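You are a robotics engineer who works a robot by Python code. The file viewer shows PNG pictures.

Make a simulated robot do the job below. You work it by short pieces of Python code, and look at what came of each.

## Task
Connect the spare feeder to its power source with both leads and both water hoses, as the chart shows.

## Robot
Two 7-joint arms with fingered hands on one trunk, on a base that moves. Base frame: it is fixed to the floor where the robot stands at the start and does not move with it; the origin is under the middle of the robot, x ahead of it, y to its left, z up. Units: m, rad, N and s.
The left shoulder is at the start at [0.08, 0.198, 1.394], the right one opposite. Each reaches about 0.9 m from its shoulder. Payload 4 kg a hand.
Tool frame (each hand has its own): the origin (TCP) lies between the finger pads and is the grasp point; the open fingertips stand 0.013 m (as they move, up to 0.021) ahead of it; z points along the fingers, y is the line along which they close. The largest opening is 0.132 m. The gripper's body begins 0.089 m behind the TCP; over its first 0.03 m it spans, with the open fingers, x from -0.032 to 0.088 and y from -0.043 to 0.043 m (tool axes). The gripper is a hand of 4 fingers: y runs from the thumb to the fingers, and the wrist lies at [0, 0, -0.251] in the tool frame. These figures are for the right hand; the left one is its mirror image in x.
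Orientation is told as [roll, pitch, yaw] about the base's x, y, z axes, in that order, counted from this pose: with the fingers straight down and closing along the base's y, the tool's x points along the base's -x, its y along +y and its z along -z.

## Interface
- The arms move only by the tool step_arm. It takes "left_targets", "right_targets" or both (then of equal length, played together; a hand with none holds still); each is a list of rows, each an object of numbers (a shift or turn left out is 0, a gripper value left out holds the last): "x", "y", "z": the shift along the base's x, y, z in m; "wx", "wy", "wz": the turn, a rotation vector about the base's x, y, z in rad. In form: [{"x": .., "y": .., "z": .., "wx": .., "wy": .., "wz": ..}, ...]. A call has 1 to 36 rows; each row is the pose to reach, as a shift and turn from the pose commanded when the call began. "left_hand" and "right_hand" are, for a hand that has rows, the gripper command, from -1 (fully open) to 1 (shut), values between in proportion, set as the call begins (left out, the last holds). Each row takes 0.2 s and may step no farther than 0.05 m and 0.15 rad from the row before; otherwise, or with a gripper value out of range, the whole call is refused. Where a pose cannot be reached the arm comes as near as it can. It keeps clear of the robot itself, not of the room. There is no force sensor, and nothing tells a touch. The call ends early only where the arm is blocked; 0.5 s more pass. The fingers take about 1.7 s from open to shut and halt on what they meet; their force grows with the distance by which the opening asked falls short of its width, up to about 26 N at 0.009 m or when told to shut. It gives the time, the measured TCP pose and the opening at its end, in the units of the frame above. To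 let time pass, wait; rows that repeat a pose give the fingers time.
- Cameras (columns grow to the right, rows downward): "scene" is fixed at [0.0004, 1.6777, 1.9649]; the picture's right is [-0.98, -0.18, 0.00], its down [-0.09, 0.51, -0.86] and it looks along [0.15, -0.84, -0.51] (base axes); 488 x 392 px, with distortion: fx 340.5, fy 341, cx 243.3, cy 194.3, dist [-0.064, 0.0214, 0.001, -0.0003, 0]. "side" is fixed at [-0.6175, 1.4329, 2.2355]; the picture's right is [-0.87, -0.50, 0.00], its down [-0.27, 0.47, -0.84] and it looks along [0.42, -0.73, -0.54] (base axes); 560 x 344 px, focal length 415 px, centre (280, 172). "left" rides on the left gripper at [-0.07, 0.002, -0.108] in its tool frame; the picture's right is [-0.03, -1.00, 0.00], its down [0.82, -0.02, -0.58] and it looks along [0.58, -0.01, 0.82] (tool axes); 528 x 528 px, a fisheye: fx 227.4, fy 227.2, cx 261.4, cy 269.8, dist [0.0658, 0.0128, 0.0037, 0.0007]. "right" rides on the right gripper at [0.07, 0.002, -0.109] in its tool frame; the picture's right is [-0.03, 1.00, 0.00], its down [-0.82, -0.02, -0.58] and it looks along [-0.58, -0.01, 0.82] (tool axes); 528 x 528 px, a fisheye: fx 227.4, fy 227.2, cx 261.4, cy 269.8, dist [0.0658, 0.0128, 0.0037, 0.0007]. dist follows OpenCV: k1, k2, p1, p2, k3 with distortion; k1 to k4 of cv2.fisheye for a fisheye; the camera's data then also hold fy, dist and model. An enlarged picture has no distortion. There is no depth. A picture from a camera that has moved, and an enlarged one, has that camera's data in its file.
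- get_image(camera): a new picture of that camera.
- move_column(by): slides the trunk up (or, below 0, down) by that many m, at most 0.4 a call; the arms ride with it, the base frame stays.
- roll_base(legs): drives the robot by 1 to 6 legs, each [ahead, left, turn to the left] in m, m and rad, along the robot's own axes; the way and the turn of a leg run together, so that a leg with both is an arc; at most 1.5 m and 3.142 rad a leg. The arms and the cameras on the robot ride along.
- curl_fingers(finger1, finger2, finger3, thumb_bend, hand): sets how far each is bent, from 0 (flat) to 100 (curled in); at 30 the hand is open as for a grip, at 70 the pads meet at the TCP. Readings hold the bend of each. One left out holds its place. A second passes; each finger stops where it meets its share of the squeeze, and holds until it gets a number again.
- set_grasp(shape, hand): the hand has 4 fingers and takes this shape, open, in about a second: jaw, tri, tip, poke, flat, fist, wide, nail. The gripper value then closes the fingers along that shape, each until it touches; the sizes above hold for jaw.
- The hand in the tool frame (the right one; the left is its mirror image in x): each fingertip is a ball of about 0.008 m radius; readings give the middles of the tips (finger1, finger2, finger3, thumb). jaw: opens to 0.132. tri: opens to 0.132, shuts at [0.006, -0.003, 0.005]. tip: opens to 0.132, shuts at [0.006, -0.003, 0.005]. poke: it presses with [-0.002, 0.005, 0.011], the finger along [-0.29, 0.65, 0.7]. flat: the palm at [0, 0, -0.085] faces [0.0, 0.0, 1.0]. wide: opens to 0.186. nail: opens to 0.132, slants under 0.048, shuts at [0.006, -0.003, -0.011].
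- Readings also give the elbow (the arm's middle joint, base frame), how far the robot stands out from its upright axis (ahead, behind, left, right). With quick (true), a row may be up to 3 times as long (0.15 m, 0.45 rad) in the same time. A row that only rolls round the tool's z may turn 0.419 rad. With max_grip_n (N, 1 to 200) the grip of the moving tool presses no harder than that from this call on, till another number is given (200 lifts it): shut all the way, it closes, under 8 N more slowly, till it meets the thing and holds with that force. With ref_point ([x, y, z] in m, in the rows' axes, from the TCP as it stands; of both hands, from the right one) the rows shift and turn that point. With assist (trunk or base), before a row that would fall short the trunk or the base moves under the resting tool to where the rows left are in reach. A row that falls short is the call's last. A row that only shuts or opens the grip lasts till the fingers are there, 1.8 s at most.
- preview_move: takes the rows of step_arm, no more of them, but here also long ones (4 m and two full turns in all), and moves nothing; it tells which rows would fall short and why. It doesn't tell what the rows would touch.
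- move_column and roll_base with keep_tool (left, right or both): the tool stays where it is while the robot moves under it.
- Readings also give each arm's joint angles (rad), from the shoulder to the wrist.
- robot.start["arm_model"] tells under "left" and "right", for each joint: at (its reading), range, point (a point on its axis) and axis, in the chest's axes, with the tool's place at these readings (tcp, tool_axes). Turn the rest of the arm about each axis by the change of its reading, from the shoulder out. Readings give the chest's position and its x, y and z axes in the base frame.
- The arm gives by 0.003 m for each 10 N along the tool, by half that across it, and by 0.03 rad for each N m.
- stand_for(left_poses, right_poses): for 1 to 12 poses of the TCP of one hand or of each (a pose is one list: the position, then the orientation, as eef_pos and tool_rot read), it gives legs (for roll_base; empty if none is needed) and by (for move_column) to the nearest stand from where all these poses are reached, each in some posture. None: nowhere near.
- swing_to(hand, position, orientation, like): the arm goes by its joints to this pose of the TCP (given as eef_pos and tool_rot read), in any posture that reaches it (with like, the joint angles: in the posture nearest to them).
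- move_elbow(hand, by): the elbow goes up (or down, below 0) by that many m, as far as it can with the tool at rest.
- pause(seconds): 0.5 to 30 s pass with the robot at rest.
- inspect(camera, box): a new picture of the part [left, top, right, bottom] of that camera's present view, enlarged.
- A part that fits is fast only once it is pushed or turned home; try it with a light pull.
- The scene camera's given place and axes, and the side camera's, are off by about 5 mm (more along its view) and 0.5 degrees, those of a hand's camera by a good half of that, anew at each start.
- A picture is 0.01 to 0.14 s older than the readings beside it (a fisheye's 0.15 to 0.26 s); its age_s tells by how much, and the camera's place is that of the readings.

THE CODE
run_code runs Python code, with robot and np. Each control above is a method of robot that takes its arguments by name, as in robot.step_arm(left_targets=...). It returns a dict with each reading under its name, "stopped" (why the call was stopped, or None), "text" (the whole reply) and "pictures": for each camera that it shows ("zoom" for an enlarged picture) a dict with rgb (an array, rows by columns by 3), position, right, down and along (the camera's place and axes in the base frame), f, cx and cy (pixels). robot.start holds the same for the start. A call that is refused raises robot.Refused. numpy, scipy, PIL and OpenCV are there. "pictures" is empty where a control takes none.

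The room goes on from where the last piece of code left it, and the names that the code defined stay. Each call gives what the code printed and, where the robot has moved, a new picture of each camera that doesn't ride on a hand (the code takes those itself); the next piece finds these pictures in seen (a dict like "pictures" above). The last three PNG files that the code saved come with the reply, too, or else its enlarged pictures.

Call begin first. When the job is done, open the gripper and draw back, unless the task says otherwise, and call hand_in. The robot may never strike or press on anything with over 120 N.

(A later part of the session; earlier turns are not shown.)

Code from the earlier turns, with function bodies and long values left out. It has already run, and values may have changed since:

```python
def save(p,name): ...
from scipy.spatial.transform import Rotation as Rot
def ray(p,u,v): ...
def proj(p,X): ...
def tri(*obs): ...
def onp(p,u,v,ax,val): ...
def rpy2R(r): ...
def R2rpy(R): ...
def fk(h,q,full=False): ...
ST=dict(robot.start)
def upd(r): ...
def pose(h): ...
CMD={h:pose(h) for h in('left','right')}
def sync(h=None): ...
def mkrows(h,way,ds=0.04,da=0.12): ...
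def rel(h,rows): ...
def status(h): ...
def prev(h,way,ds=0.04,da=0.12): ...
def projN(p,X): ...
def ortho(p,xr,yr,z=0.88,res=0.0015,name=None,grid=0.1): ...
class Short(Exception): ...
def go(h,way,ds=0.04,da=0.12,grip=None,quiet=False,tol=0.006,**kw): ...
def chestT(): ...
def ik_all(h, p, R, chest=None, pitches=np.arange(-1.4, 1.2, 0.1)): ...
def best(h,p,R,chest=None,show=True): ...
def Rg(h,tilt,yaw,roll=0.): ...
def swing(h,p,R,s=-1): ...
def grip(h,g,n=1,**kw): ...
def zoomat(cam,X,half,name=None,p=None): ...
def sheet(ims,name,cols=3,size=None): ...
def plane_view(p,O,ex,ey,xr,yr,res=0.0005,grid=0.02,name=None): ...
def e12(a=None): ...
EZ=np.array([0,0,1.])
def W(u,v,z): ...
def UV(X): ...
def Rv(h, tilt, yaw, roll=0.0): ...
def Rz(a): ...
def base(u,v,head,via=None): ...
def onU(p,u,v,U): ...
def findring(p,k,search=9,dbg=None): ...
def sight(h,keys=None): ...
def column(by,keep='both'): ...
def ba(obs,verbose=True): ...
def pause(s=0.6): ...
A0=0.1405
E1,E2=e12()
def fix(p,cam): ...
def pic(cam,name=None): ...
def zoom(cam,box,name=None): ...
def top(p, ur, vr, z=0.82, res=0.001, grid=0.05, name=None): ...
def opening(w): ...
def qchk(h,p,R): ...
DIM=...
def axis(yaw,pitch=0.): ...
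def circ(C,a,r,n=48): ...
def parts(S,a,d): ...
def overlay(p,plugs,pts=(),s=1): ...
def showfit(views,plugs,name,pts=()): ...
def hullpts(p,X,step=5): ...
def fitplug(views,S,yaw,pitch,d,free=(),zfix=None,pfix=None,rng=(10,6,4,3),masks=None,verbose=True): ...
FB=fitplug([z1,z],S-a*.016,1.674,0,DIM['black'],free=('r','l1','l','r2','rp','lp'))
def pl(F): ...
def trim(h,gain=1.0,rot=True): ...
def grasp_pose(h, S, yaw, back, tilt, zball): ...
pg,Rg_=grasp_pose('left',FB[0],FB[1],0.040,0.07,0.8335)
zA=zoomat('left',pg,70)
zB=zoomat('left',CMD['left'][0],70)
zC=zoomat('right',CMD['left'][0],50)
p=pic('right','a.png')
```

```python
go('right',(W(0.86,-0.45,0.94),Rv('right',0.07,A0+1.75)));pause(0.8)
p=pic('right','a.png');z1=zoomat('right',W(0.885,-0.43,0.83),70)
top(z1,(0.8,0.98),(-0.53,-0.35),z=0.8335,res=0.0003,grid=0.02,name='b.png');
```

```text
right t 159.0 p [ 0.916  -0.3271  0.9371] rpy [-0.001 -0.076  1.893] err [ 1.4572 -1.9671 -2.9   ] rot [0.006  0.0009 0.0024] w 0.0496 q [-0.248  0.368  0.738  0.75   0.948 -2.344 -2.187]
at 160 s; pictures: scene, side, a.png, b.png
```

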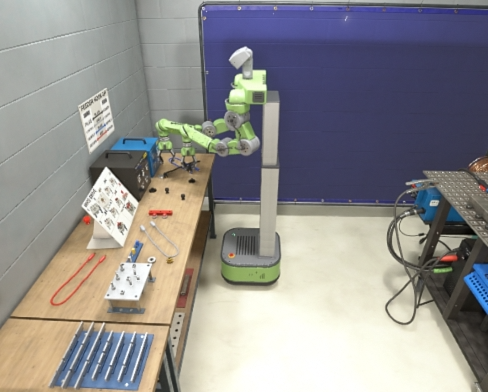

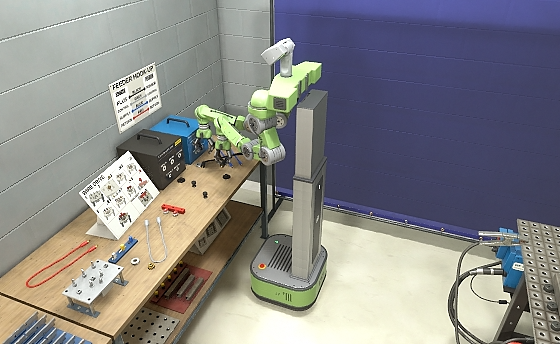

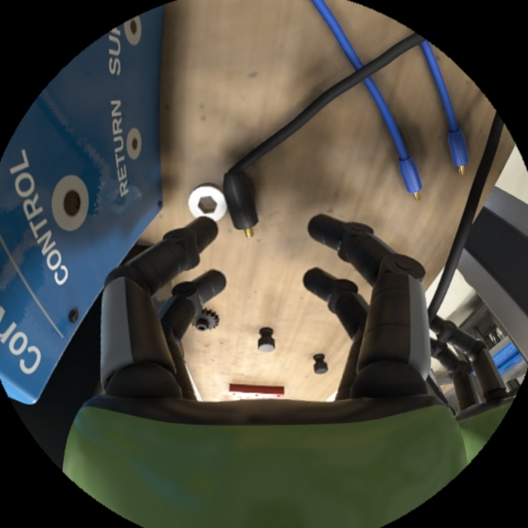

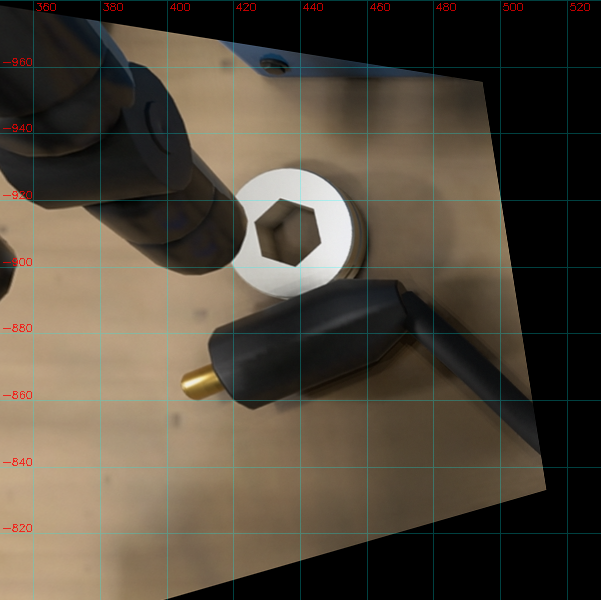

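```python
c1=onp(p,262,151,2,0.831);c2=onp(p,300,120,2,0.831);c0=onp(p,233,172,2,0.833);print(UV(c0),UV(c1),UV(c2))
dd=UV(c1)-UV(c2);yw=np.arctan2(dd[1],dd[0]);print(yw)
pg,Rq=grasp_pose('right',c1,yw,0.018,0.0,0.830)
go('right',(pg+EZ*0.05,Rq),grip=opening(0.04),ds=0.02);trim('right')
go('right',(pg,Rq),ds=0.015);pause();pic('right','a.png');
```

```text
[ 0.8881 -0.4724  0.833 ] [ 0.8649 -0.4949  0.831 ] [ 0.8376 -0.5274  0.831 ]
0.8725250828679233
right t 161.9 p [ 0.9166 -0.3864  0.8841] rpy [-0.005 -0.003  1.014] err [ 0.4363 -2.2523 -0.9   ] rot [-0.0001 -0.0058  0.001 ] w 0.0409 q [-0.178  0.257  0.775  0.714  0.75  -2.159 -1.518]
right t 163.2 p [ 0.9147 -0.383   0.8851] rpy [0.008 0.003 1.015] err [-1.4637  1.1477  0.1   ] rot [0.0017 0.0084 0.002 ] w 0.0409 q [-0.182  0.271  0.77   0.696  0.757 -2.166 -1.511]
right t 164.4 p [ 0.9148 -0.3844  0.8351] rpy [0.008 0.003 1.015] err [-1.3637 -0.2523  0.1   ] rot [0.0017 0.0084 0.002 ] w 0.0409 q [-0.182  0.311  0.628  0.682  0.66  -1.991 -1.613]
at 165 s; pictures: scene, side, a.png
```

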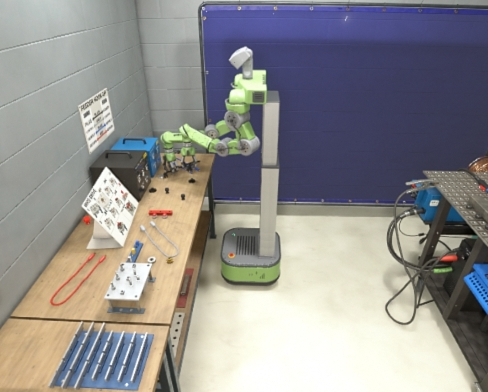

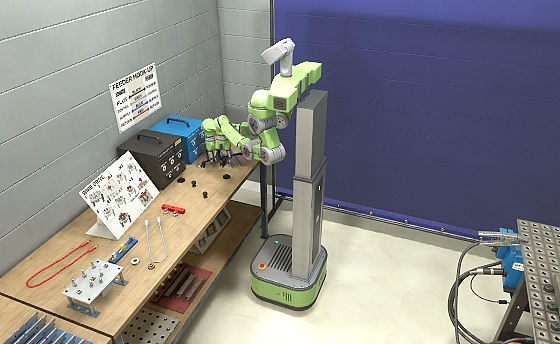

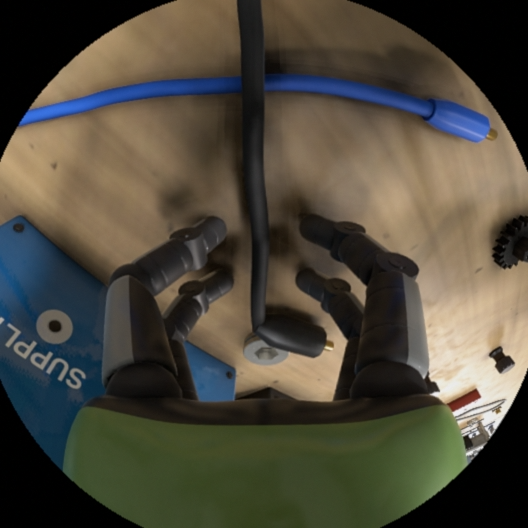

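```python
def go2(wl,wr,ds=0.03,da=0.1,quiet=False,**kw):
    if isinstance(wl,tuple): wl=[wl];wr=[wr]
    rows={'left':[],'right':[]};cur=dict(CMD)
    for a,b in zip(wl,wr):
        T={'left':a,'right':b};n=1;D={}
        for h in T:
            pb,Rb=T[h] if T[h] is not None else cur[h];pb=np.array(pb,float);Rb=cur[h][1] if Rb is None else Rb
            rv=Rot.from_matrix(Rb@cur[h][1].T).as_rotvec();D[h]=(pb,Rb,rv)
            n=max(n,int(np.ceil(max(np.linalg.norm(pb-cur[h][0])/ds,np.linalg.norm(rv)/da)-1e-6)))
        for h in T:
            pb,Rb,rv=D[h];pa,Ra=cur[h]
            rows[h]+=[(pa+(pb-pa)*i/n,Rot.from_rotvec(rv*i/n).as_matrix()@Ra) for i in range(1,n+1)];cur[h]=(pb,Rb)
    for s in range(0,len(rows['left']),36):
        L,R_=rows['left'][s:s+36],rows['right'][s:s+36]
        r=upd(robot.step_arm(left_targets=rel('left',L),right_targets=rel('right',R_),**kw));CMD['left']=L[-1];CMD['right']=R_[-1]
        if r['stopped'] or 'short' in r['text']:
            print('STOPPED',r['stopped']);print(r['text']);status('left');status('right');sync();raise Short()
    if not quiet: status('left');status('right')
grip('right',1.0);pause(0.5)
go('right',[(pg-E1*0.012+EZ*0.005,None),(pg-E1*0.02+EZ*0.10,None)],ds=0.015)
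go2((W(0.70,-0.33,1.03),Rv('left',0.07,A0+1.2)),(W(0.82,-0.50,1.03),Rv('right',0.05,A0+0.9)))
pause();pic('right','a.png');zoom('scene',[140,120,230,200],'b.png');zoom('side',[180,110,280,200],'c.png');
```

```text
right grip 1.0 w 0.0002 bend [67.0, 68.0, 66.0, 70.0] tips [[0.0181, 0.0132, 0.0071], [-0.0189, 0.0101, 0.0067], [-0.0178, -0.0127, 0.0073], [0.0175, -0.0111, 0.007]]
right t 169.8 p [ 0.8964 -0.3855  0.9346] rpy [0.006 0.003 1.014] err [ 0.0393  1.4485 -0.4   ] rot [0.0006 0.0067 0.001 ] w 0.0003 q [-0.188  0.15   0.99   0.73   0.906 -2.391 -1.358]
STOPPED None
time: 172.4
left_eef_pos: [0.7382, -0.2358, 1.0176]
left_tool_rot: [0.002, 0.064, -1.728]
left_gripper_width: 0.012
left_shape: jaw
left_bend: [69.0, 65.0, 64.0, 68.0]
left_fingertips: [[-0.0183, 0.01, 0.0039], [0.0177, 0.0185, 0.0041], [0.0184, -0.0177, 0.0039], [-0.0191, -0.008, 0.004]]
left_joint angles: [-0.405, -0.504, 1.656, 0.911, 1.23, -2.871, 1.382]
left_elbow: [0.4586, -0.1778, 1.1543]
left hand out of reach, approached as far as the arm can: row 6 (row 6: joint 3, 6 at its end (1 is at the shoulder); short by 0.014 m and 0.07 rad)
right_eef_pos: [0.8826, -0.3805, 1.0296]
right_tool_rot: [0.005, -0.044, 1.037]
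right_gripper_width: 0.0003
right_shape: jaw
right_bend: [67.0, 69.0, 67.0, 70.0]
right_fingertips: [[0.0182, 0.0127, 0.0057], [-0.0187, 0.0092, 0.0061], [-0.0183, -0.012, 0.0059], [0.0184, -0.0114, 0.0061]]
right_joint angles: [-0.195, 0.07, 1.377, 0.564, 1.105, -2.608, -1.194]
right_elbow: [0.598, -0.4843, 1.1865]
left joints allow a turn about the tool's z of: [4.363, -1.571]
right joints allow a turn about the tool's z of: [4.363, -1.92]
trunk travel left (down, up): [-0.748, 0.092]
robot x, y, heading: [0.3164, -0.3582, 0.135]
stands out: [0.612, 0.275, 0.302, 0.278]
chest position: [0.3223, -0.3582, 1.3401]
chest axes: [[0.9909, 0.1346, -0.0023], [-0.1346, 0.9909, 0.0001], [0.0023, 0.0002, 1.0]]
left t 172.4 p [ 0.7382 -0.2358  1.0176] rpy [ 0.002  0.064 -1.728] err [ -1.1149  -7.0785 -12.4   ] rot [-0.0063 -0.0008  0.073 ] w 0.012 q [-0.405 -0.504  1.656  0.911  1.23  -2.871  1.382]
right t 172.4 p [ 0.8826 -0.3805  1.0296] rpy [ 0.005 -0.044  1.037] err [ 0.6611 -0.2583 -0.4   ] rot [-0.0026  0.0073 -0.0033] w 0.0003 q [-0.195  0.07   1.377  0.564  1.105 -2.608 -1.194]
Traceback (most recent call last):
  File "code32", line 22, in <module>
    go2((W(0.70,-0.33,1.03),Rv('left',0.07,A0+1.2)),(W(0.82,-0.50,1.03),Rv('right',0.05,A0+0.9)))
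    ~~~^^^^^^^^^^^^^^^^^^^^^^^^^^^^^^^^^^^^^^^^^^^^^^^^^^^^^^^^^^^^^^^^^^^^^^^^^^^^^^^^^^^^^^^^^^
  File "code32", line 18, in go2
    print('STOPPED',r['stopped']);print(r['text']);status('left');status('right');sync();raise Short()
                                                                                         ^^^^^^^^^^^^^
Short
at 173 s; pictures: scene, side
```

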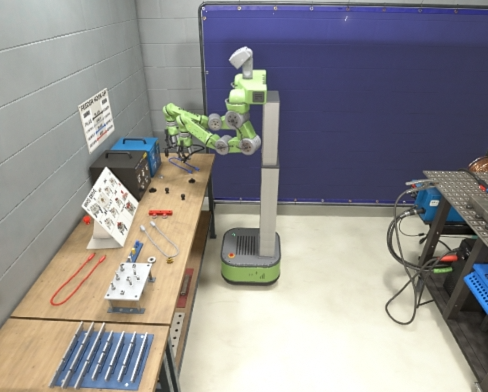

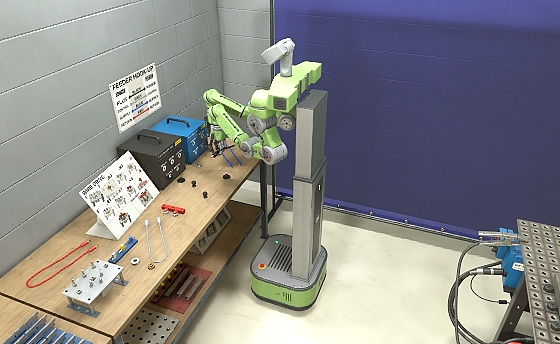

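```python
column(0.08,keep=None)
go2((W(0.76,-0.31,1.10),Rv('left',0.35,A0+0.6)),(W(0.82,-0.50,1.10),Rv('right',0.35,A0+0.5)))
pause();pic('right','a.png');zoom('scene',[140,110,230,200],'b.png');pic('left','c.png');
```

```text
None [0.3227, -0.3587, 1.4152]
left t 181.0 p [ 0.7943 -0.2013  1.0991] rpy [ 0.005  0.35  -2.405] err [-1.6229 -0.7837 -0.9   ] rot [-0.0035 -0.0032 -0.0056] w 0.0119 q [-0.422 -0.377  1.363  1.173  0.693 -2.538  0.319]
right t 181.0 p [ 0.8812 -0.3807  1.1021] rpy [ 0.    -0.36   0.645] err [-0.7389 -0.4583  2.1   ] rot [ 0.006  -0.008   0.0045] w 0.0004 q [-0.145 -0.291  1.398  0.998  0.904 -2.203 -1.11 ]
at 183 s; pictures: scene, side, a.png, b.png, c.png
```

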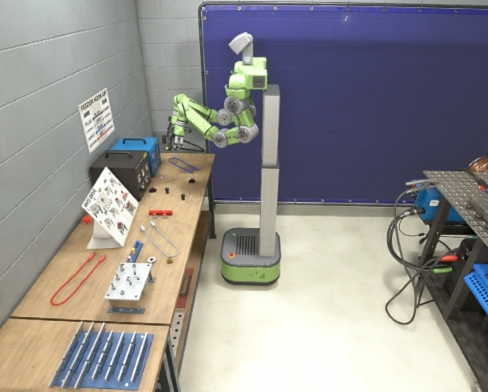

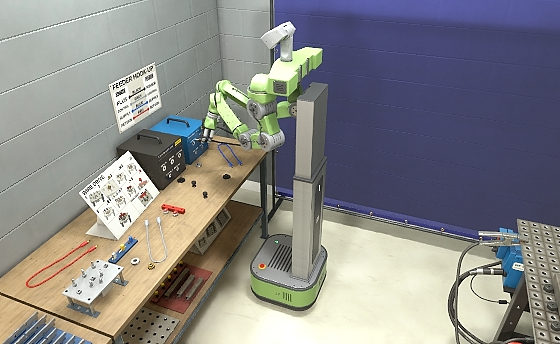

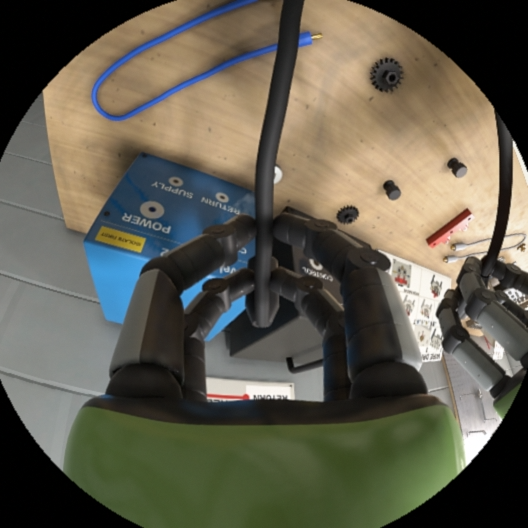

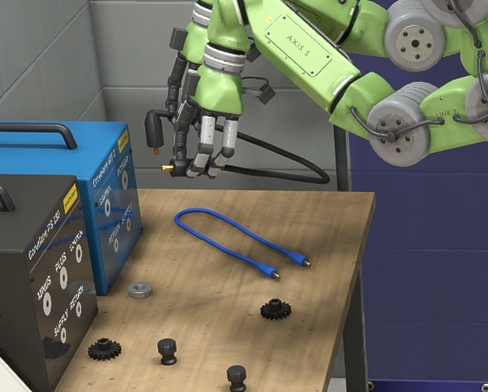

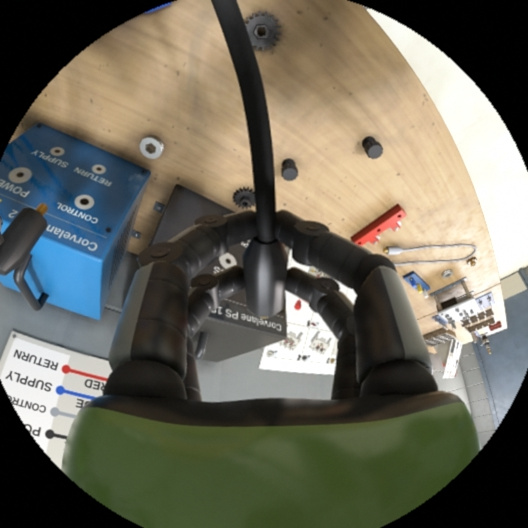

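```python
go2((W(0.84,-0.31,1.08),Rv('left',0.2,A0-0.1)),(W(0.80,-0.49,1.08),Rv('right',0.2,A0-0.1)))
base(0.27,-0.06,A0)
status('left');status('right');pause()
p=pic('left','a.png');top(p,(0.56,1.0),(-0.35,0.3),z=0.83,res=0.0008,name='b.png');zoom('side',[140,110,280,230],'c.png');
```

```text
left t 185.5 p [ 0.875  -0.1895  1.0804] rpy [ 0.004  0.204 -3.109] err [-0.1346 -0.1868  0.4   ] rot [-0.0038 -0.0041 -0.0087] w 0.0119 q [-0.218  0.014  1.084  1.004  0.911 -2.433 -0.527]
right t 185.5 p [ 0.8604 -0.3727  1.081 ] rpy [ 0.    -0.203  0.044] err [-0.3356  0.441   1.    ] rot [ 0.0001 -0.003   0.0035] w 0.0004 q [-0.281 -0.274  1.506  0.771  0.752 -2.281 -0.396]
[[0.005014982806260185, 0.33901113125104276, 0.0]]
 None [0.2775, -0.0213, 0.143] [ 0.276  -0.064   1.4179]
left t 188.5 p [0.833  0.1486 1.0802] rpy [ 0.     0.203 -3.105] err [0. 0. 0.] rot [0. 0. 0.] w 0.0118 q [-0.218  0.016  1.082  1.004  0.911 -2.431 -0.529]
right t 188.5 p [ 0.8197 -0.0356  1.0817] rpy [ 0.002 -0.201  0.048] err [0. 0. 0.] rot [0. 0. 0.] w 0.0004 q [-0.281 -0.272  1.504  0.771  0.752 -2.281 -0.398]
at 190 s; pictures: scene, side, a.png, b.png, c.png
```

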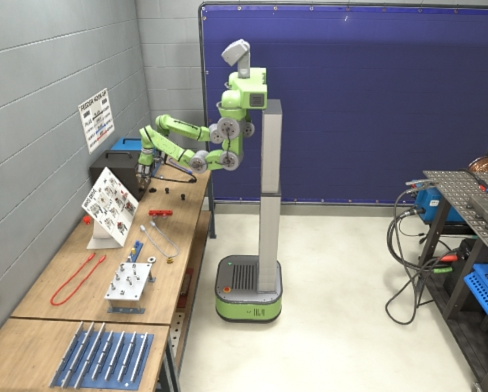

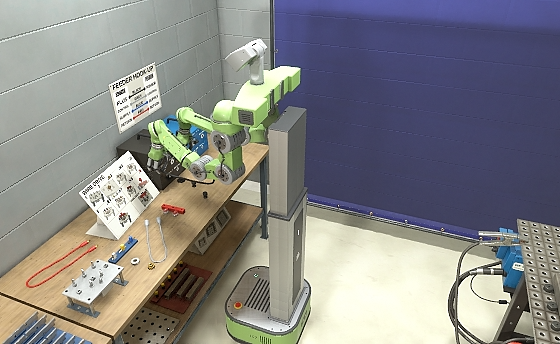

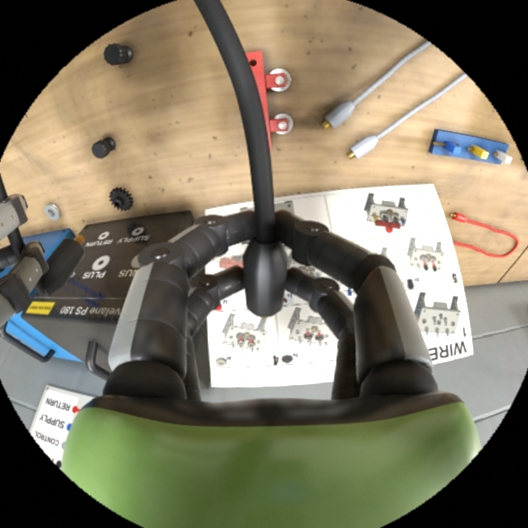

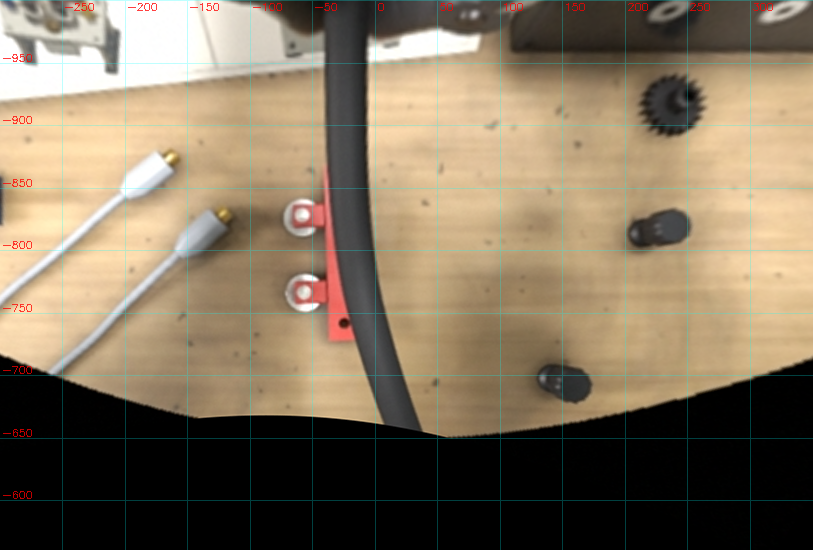

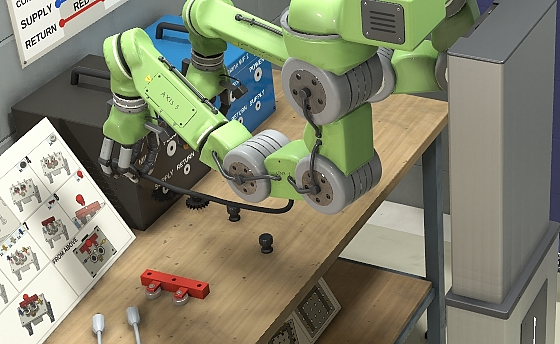

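```python
go2((W(0.86,0.06,1.0),Rv('left',0.05,A0+0.1)),(W(0.85,-0.11,0.99),Rv('right',0.05,A0-0.1)),ds=0.02)
column(-0.05)
go2((W(0.88,0.06,0.94),Rv('left',0.0,A0+0.15)),(W(0.865,-0.105,0.91),Rv('right',0.0,A0-0.1)),ds=0.02)
pause();pic('right','a.png');zoom('side',[150,140,250,230],'b.png');zoom('scene',[130,150,220,230],'c.png');
```

```text
left t 192.2 p [0.8454 0.183  1.    ] rpy [ 0.002  0.052 -2.898] err [2.2766 3.1584 0.    ] rot [-0.0015 -0.0024  0.003 ] w 0.0118 q [-0.152  0.188  0.867  0.805  0.812 -2.276 -0.492]
right t 192.2 p [0.8565 0.0115 0.99  ] rpy [-0.005 -0.056  0.039] err [-0.5284  1.3836  0.    ] rot [-0.0048 -0.0062 -0.0018] w 0.0004 q [-0.307  0.159  1.082  0.489  0.672 -2.066 -0.471]
 None [0.281, -0.0201, 1.3856]
left t 197.0 p [0.8622 0.1829 0.9408] rpy [-0.004  0.002 -2.852] err [-0.7263  0.2576  0.8   ] rot [ 0.0044 -0.0008 -0.0009] w 0.0118 q [-0.148  0.367  0.651  0.747  0.77  -2.196 -0.499]
right t 197.0 p [0.8709 0.0156 0.9108] rpy [0.002 0.007 0.043] err [-0.2804 -1.5677  0.8   ] rot [0.0017 0.0071 0.0025] w 0.0004 q [-0.29   0.353  0.799  0.445  0.639 -1.948 -0.552]
at 198 s; pictures: scene, side, a.png, b.png, c.png
```

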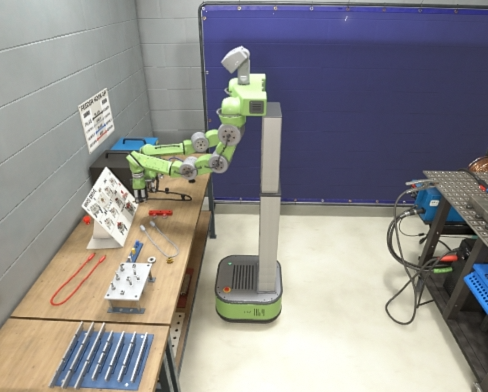

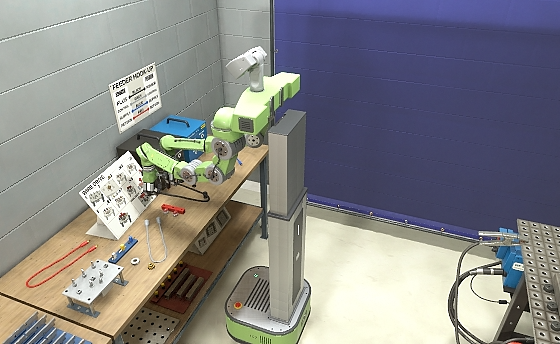

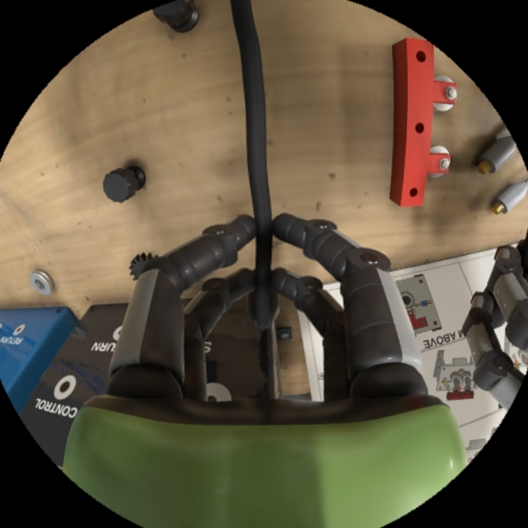

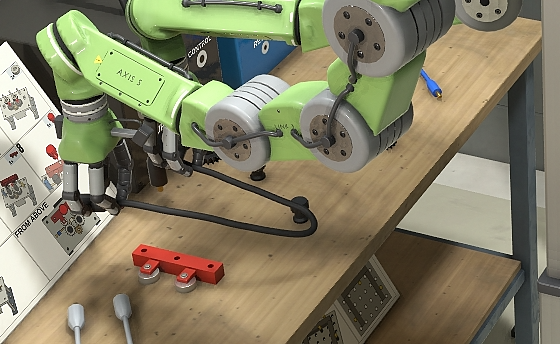

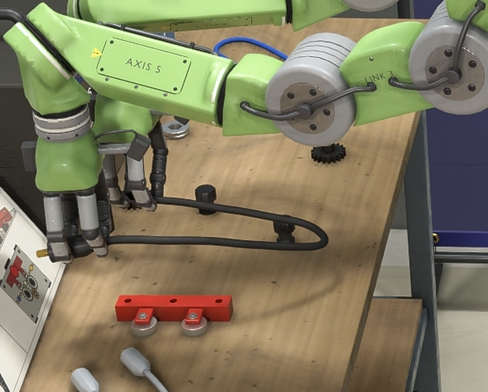

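```python
wl=[];wr=[]
for th in(0,0.3,0.6,0.9,1.2,1.45):
    u=0.865-0.071*np.sin(th);z=0.828+0.071*np.cos(th)-0.006*(1-th/1.45)
    wr.append((W(u,-0.10,max(z,0.835)),Rv('right',0,A0-0.1)));wl.append((W(u+0.04,0.05,max(z+0.04,0.895)),Rv('left',0,A0+0.2)))
go2(wl,wr,ds=0.012);pause()
pic('right','a.png');zoom('side',[150,140,250,230],'b.png');zoom('scene',[130,150,220,230],'c.png');
```

```text
left t 200.9 p [0.817  0.1662 0.8947] rpy [-0.003 -0.001 -2.808] err [-2.2922 -0.1716 -0.3   ] rot [ 0.0025  0.0019 -0.0069] w 0.0119 q [-0.18   0.166  0.7    0.855  0.733 -2.133 -0.456]
right t 200.9 p [0.7988 0.0112 0.8374] rpy [0.002 0.005 0.043] err [-1.8921 -1.0482  0.8443] rot [0.0018 0.0051 0.0025] w 0.0006 q [-0.342  0.054  0.867  0.59   0.579 -1.827 -0.559]
at 202 s; pictures: scene, side, a.png, b.png, c.png
```

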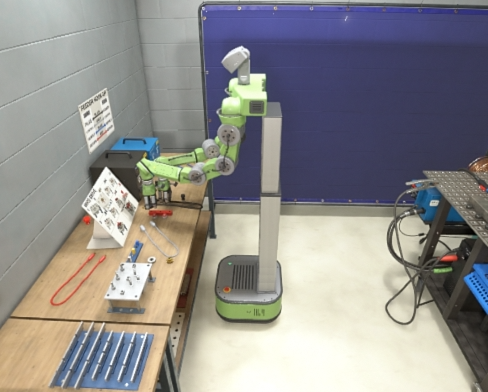

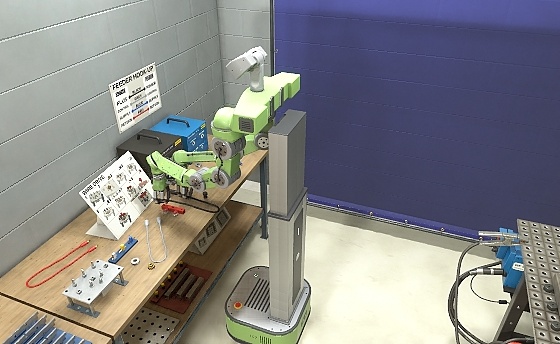

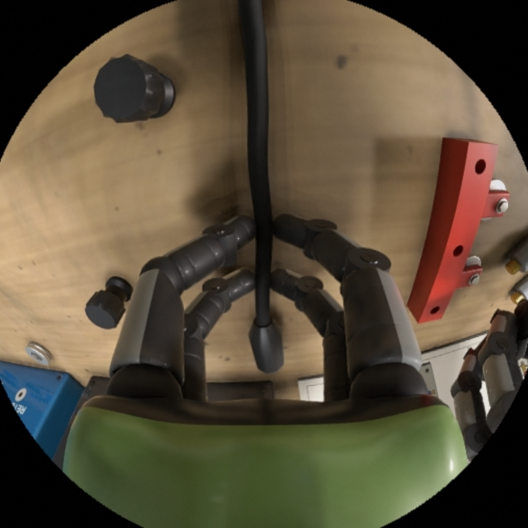

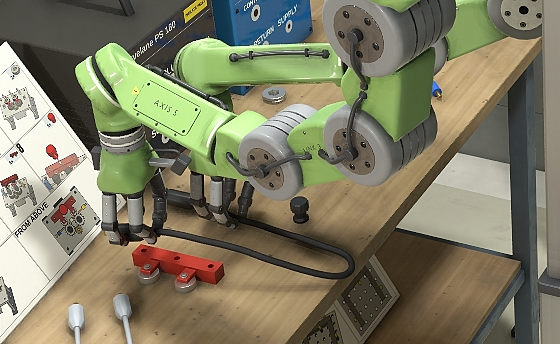

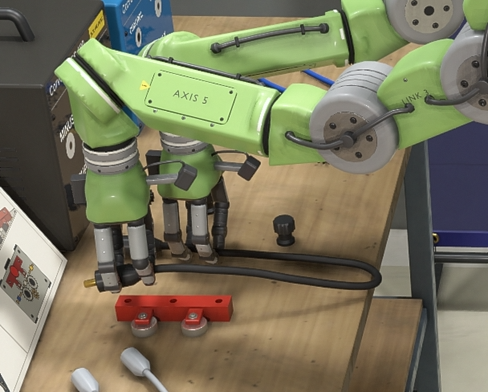

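```python
grip('right',opening(0.04),n=2)
p,R=CMD['right'];go('right',[(p+EZ*0.12,None),(W(0.80,-0.24,0.97),Rv('right',0.2,A0+0.3))],ds=0.03)
pause();p=pic('right','a.png')
go('left',(W(0.86,-0.03,0.875),Rv('left',0.05,A0+0.13)),ds=0.012);pause()
p=pic('right');top(p,(0.52,1.0),(-0.35,0.15),z=0.83,res=0.0008,name='b.png');zoom('scene',[130,150,220,230],'c.png');
```

```text
right grip 0.3939393939393939 w 0.0415 bend [58.0, 57.0, 58.0, 58.0] tips [[0.0178, 0.0281, 0.0054], [-0.0179, 0.0287, 0.005], [-0.0179, -0.0274, 0.0052], [0.0182, -0.0288, 0.0049]]
right t 205.6 p [ 0.8255 -0.1252  0.9715] rpy [ 0.001 -0.199  0.441] err [-0.226   0.4045  1.5   ] rot [0.0005 0.0013 0.0007] w 0.041 q [-0.01  -0.344  1.262  1.002  0.799 -2.143 -1.107]
left t 208.9 p [0.8529 0.0905 0.8754] rpy [ 0.001  0.05  -2.872] err [-2.8268 -0.2285  0.4   ] rot [-0.001  -0.0003 -0.001 ] w 0.012 q [-0.328  0.356  0.541  0.735  0.606 -1.929 -0.487]
at 210 s; pictures: scene, side, a.png, b.png, c.png
```

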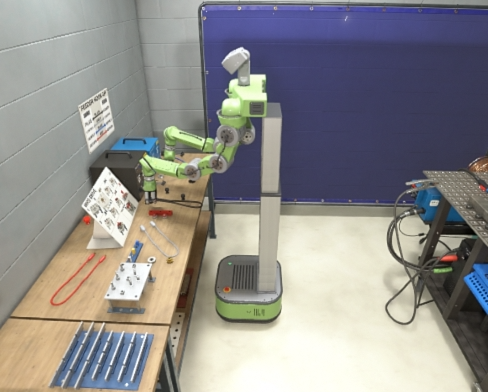

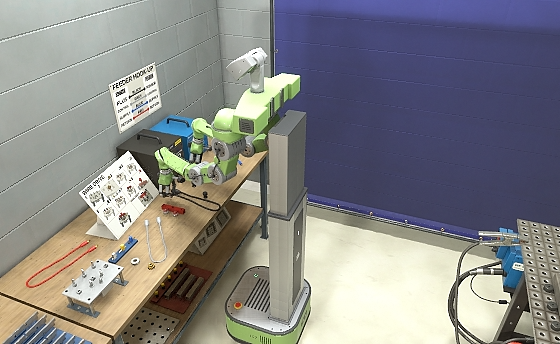

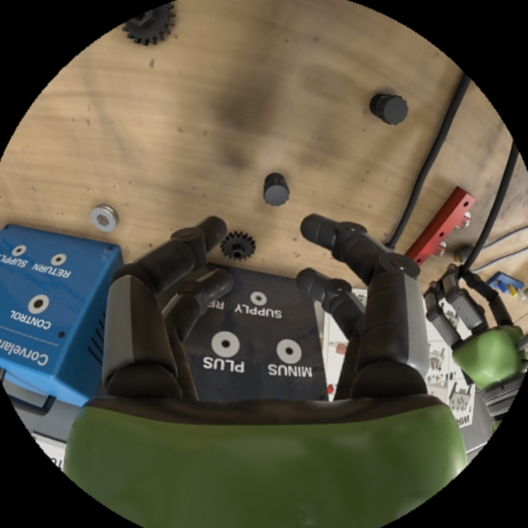

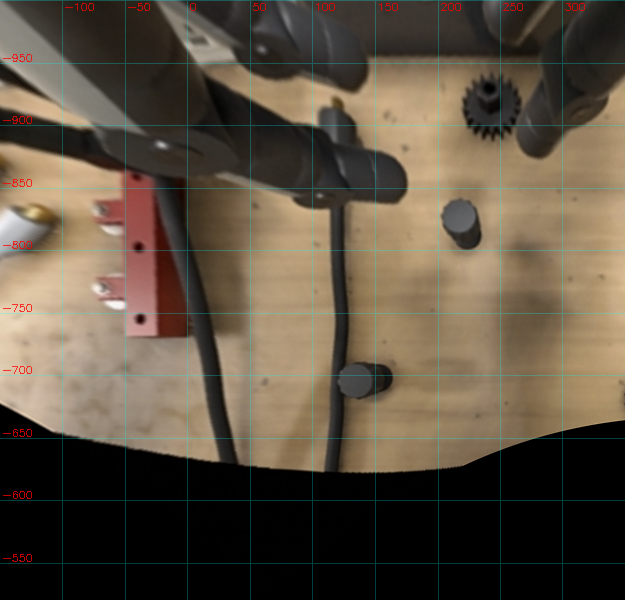

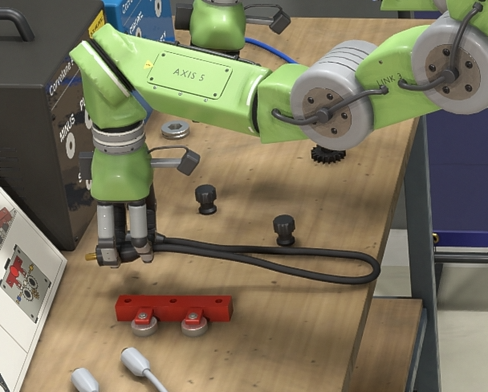

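```python
go('left',[(W(0.875,-0.037,0.86),Rv('left',0.07,A0+0.06)),(W(0.875,-0.037,0.8395),Rv('left',0.07,A0+0.06))],ds=0.008)
grip('left',opening(0.036),n=2)
p,R=CMD['left'];go('left',[(p+EZ*0.04,None),(p+EZ*0.13-E1*0.07,Rv('left',0.2,A0))],ds=0.015);pause()
p=pic('left','a.png');top(p,(0.52,1.0),(-0.35,0.15),z=0.83,res=0.0008,name='b.png');zoom('scene',[130,150,220,230],'c.png');
```

```text
left t 211.2 p [0.8712 0.0862 0.8402] rpy [-0.002  0.066 -2.937] err [-0.3593  0.302   0.7   ] rot [0.0011 0.0043 0.0042] w 0.0089 q [-0.333  0.482  0.377  0.646  0.506 -1.733 -0.635]
left grip 0.4545454545454546 w 0.0362 bend [59.0, 58.0, 59.0, 59.0] tips [[-0.0179, 0.026, 0.0059], [0.0183, 0.0262, 0.0059], [0.0185, -0.0253, 0.0042], [-0.0191, -0.0252, 0.0042]]
left t 214.9 p [0.7997 0.0764 0.9701] rpy [ 0.     0.203 -3.002] err [-2.549   0.3047  0.6   ] rot [ 0.0004 -0.003  -0.0009] w 0.0357 q [-0.41  -0.077  0.953  1.091  0.71  -2.225 -0.389]
at 215 s; pictures: scene, side, a.png, b.png, c.png
```

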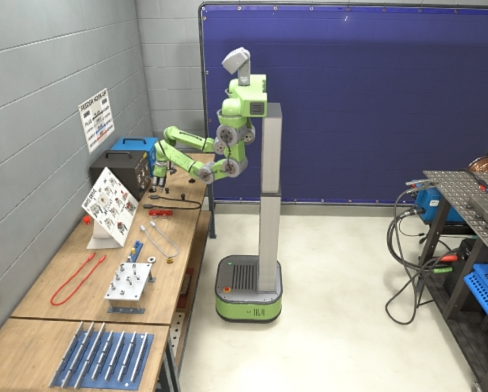

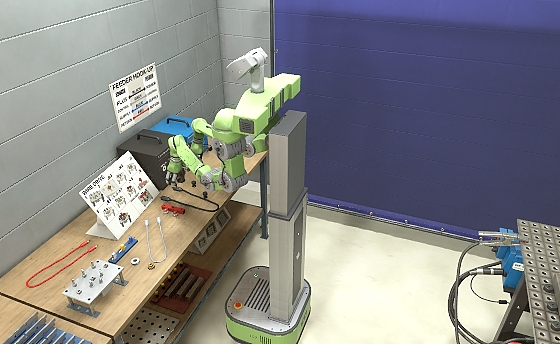

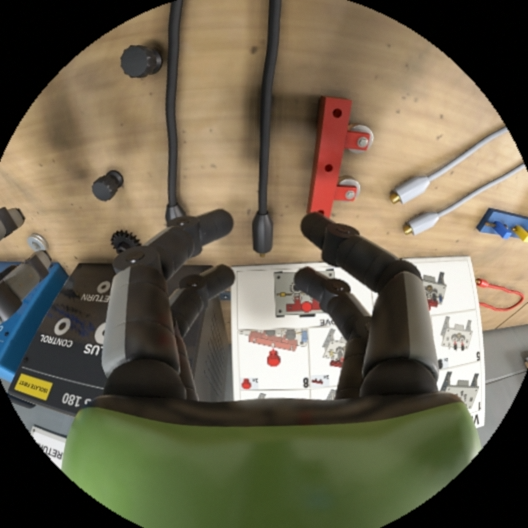

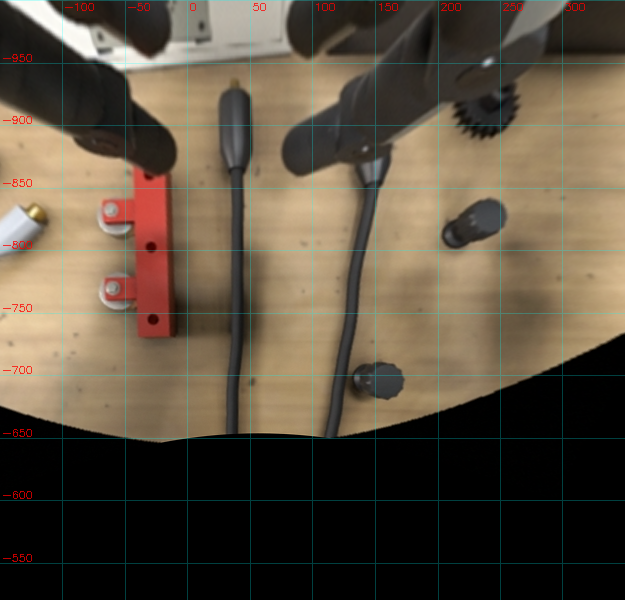

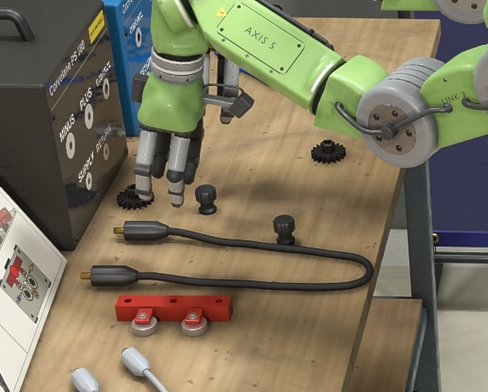

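```python
go2((W(0.78,0.12,0.99),Rv('left',0.3,A0)),(W(0.78,-0.24,0.99),Rv('right',0.3,A0)))
base(0.27,-0.40,A0)
column(-0.04)
go('right',[(W(0.75,-0.55,0.95),Rv('right',0.15,A0+1.2)),(W(0.735,-0.523,0.89),Rv('right',0.1,A0+2.345))],grip=opening(0.04));trim('right');pause(0.8)
pic('right','a.png');z1=zoomat('right',W(0.715,-0.503,0.828),50)
F=fitplug([z1],W(.704,-.492,.828),2.345,0.05,DIM['hose'],zfix=0.828,pfix=0.05,rng=(20,10,5,3))
showfit([z1],[pl(F)],'b.png')
```

```text
left t 217.2 p [0.753  0.2276 0.9907] rpy [-0.002  0.299 -3.001] err [-2.5094 -0.4473  0.7   ] rot [0.0018 0.0013 0.0007] w 0.0357 q [-0.049 -0.389  1.042  1.442  0.791 -2.251 -0.716]
right t 217.2 p [ 0.8053 -0.1286  0.9905] rpy [-0.002 -0.301  0.147] err [-0.6231 -0.1947  0.5   ] rot [-0.0017 -0.0013  0.0059] w 0.041 q [-0.051 -0.553  1.353  1.185  0.688 -2.073 -0.829]
[[-0.002562369317839472, -0.34025597653755135, 0.0]]
 None [0.3222, -0.3564, 0.14] [ 0.2711 -0.4037  1.3763]
 None [0.3254, -0.3569, 1.3502]
right t 225.3 p [ 0.8007 -0.4143  0.8886] rpy [ 0.007 -0.104  2.487] err [-0.2974  0.6183 -1.4   ] rot [-0.0031  0.0074  0.0022] w 0.041 q [-0.134 -0.202  0.916  1.161  1.086 -2.52  -2.752]
right t 225.8 p [ 0.7993 -0.4166  0.8907] rpy [-0.001 -0.098  2.487] err [-1.6974 -1.6817  0.7   ] rot [-0.0004 -0.0022  0.0014] w 0.041 q [-0.133 -0.209  0.922  1.171  1.086 -2.52  -2.754]
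S [ 0.7023 -0.4938  0.828 ] yaw 2.365 pitch 0.048 {} n 150 med 0.65
at 227 s; pictures: scene, side, a.png, b.png
```

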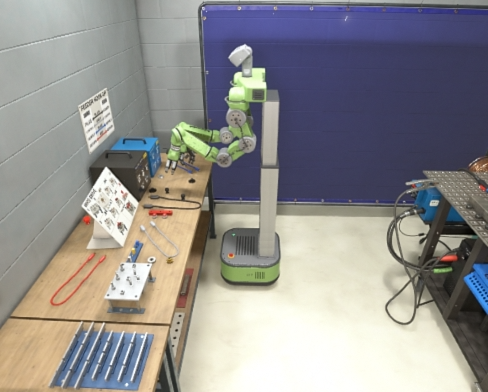

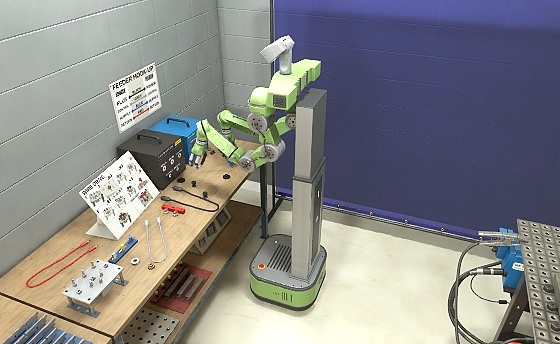

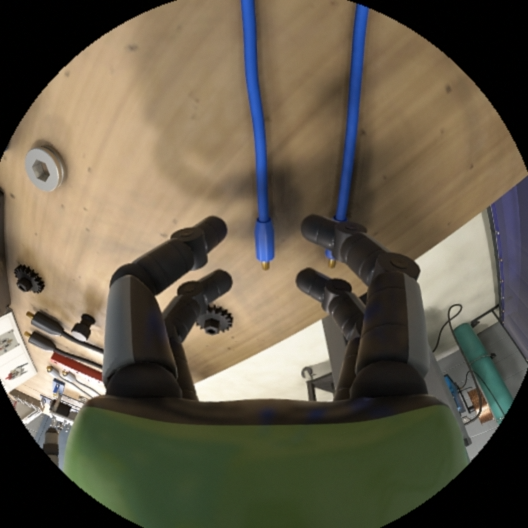

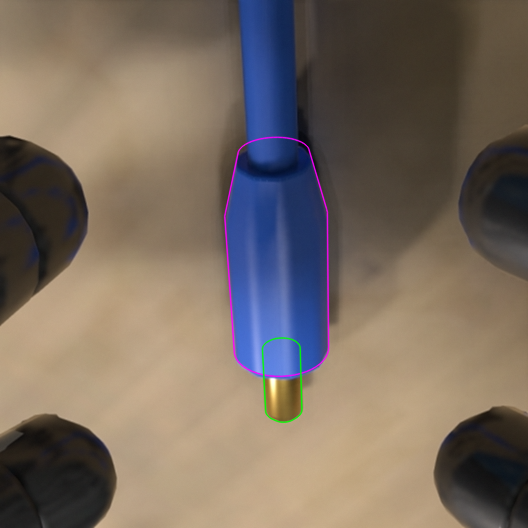

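```python
pg,Rq=grasp_pose('right',F[0],F[1],0.040,0.09,0.8295)
go('right',(pg+EZ*0.012,Rq),grip=opening(0.034),ds=0.02)
go('right',(pg,Rq),ds=0.005);pause(0.5);print(ST['right_fingertips']);zA=zoomat('right',pg,60)
grip('right',1.0);pause(0.6);zB=zoomat('right',pg,60);status('right')
go('right',(pg+EZ*0.04,Rq),ds=0.008);pause();print(ST['right_fingertips']);zC=zoomat('right',CMD['right'][0],60)
sheet([zA,zB,zC],'a.png');zoom('scene',[150,130,220,190],'b.png');
```

```text
right t 227.7 p [ 0.7982 -0.4148  0.847 ] rpy [-0.004 -0.092  2.504] err [ 1.1058 -0.1669  0.5202] rot [ 0.0044 -0.0008 -0.0022] w 0.0315 q [-0.138 -0.171  0.756  1.211  0.948 -2.34  -2.906]
right t 228.6 p [ 0.7986 -0.4152  0.8369] rpy [-0.004 -0.09   2.504] err [ 1.5058 -0.5669  2.4202] rot [ 0.0032 -0.0024 -0.0022] w 0.0341 q [-0.14  -0.161  0.723  1.21   0.918 -2.299 -2.937]
[[0.0178, 0.025, 0.0051], [-0.0177, 0.0254, 0.0047], [-0.018, -0.0249, 0.0052], [0.0188, -0.025, 0.0041]]
right grip 1.0 w 0.0001 bend [66.0, 66.0, 66.0, 70.0] tips [[0.0178, 0.0136, 0.0072], [-0.018, 0.0145, 0.0055], [-0.0183, -0.0154, 0.0043], [0.0181, -0.0081, 0.0081]]
right t 231.7 p [ 0.7975 -0.4145  0.8377] rpy [-0.009 -0.093  2.503] err [0.4058 0.1331 3.2202] rot [ 0.009  -0.0029 -0.0036] w 0.0008 q [-0.138 -0.162  0.726  1.211  0.923 -2.3   -2.936]
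right t 233.4 p [ 0.7971 -0.4151  0.8746] rpy [-0.007 -0.093  2.503] err [ 0.0058 -0.4669  0.1202] rot [ 0.0074 -0.0017 -0.0035] w 0.0007 q [-0.138 -0.202  0.85   1.223  1.052 -2.482 -2.8  ]
[[0.0175, 0.0124, 0.0056], [-0.018, 0.0123, 0.0043], [-0.0183, -0.0124, 0.0051], [0.018, -0.009, 0.0069]]
at 234 s; pictures: scene, side, a.png, b.png
```

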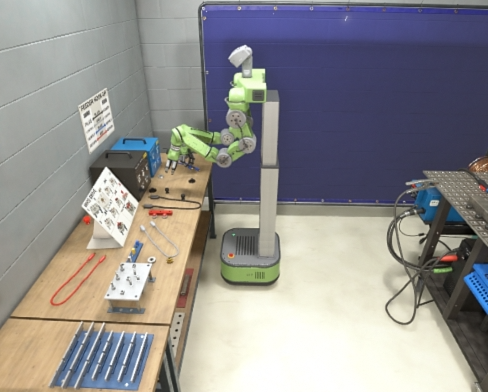

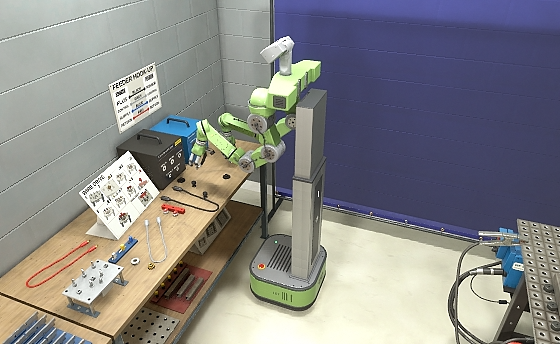

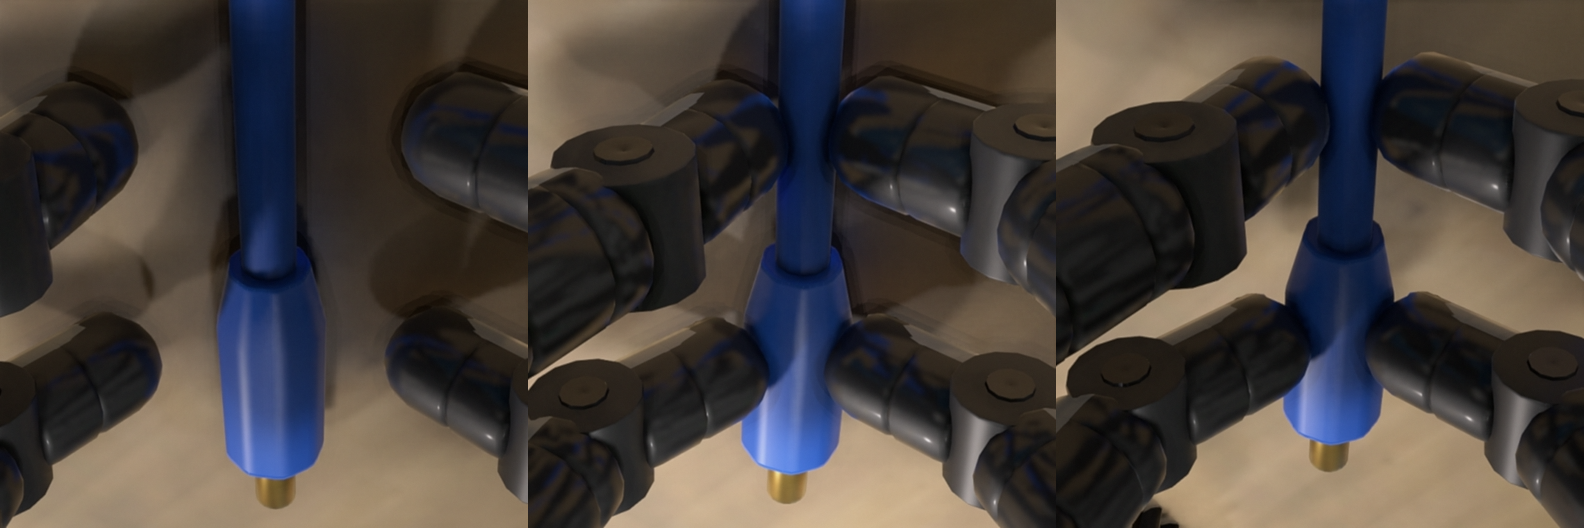

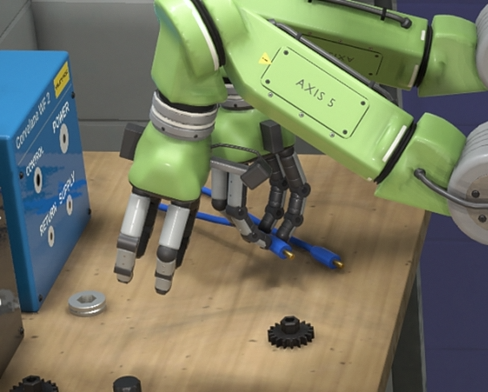

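```python
way=[]
for s in np.linspace(0.1,1,10):
    yw=2.365*(1-s);c=np.array([0.786,-0.623])+min(1,2*s)*np.array([-0.03,-0.035])
    t=c+Rz(yw)[:2,:2]@[0.11,-0.032];way.append((W(*t,0.865),Rv('right',0.09,A0+yw)))
go('right',way[:5],ds=0.015,da=0.08);print(ST['right_fingertips']);zA=zoom('scene',[150,130,220,190])
go('right',way[5:],ds=0.015,da=0.08);print(ST['right_fingertips']);pause();zB=zoom('scene',[150,130,220,190])
sheet([zA,zB],'a.png',2);pic('right','b.png');
```

```text
right t 237.4 p [ 0.8992 -0.4474  0.8652] rpy [-0.009 -0.089  1.323] err [ 0.5023 -0.5442  0.2   ] rot [-0.0032 -0.0084 -0.0008] w 0.0007 q [-0.012  0.058  0.775  0.935  0.817 -2.133 -1.99 ]
[[0.0175, 0.0124, 0.0056], [-0.018, 0.0123, 0.0043], [-0.0183, -0.0124, 0.0051], [0.018, -0.009, 0.0069]]
right t 241.4 p [ 0.9533 -0.5617  0.8657] rpy [-0.007 -0.084  0.143] err [-0.7929  0.2277  0.7   ] rot [-0.0078  0.005   0.0019] w 0.0003 q [ 0.187  0.209  0.759  0.721  0.648 -1.957 -1.119]
[[0.0175, 0.0124, 0.0056], [-0.018, 0.0123, 0.0043], [-0.0183, -0.0124, 0.0051], [0.018, -0.009, 0.0069]]
at 242 s; pictures: scene, side, a.png, b.png
```

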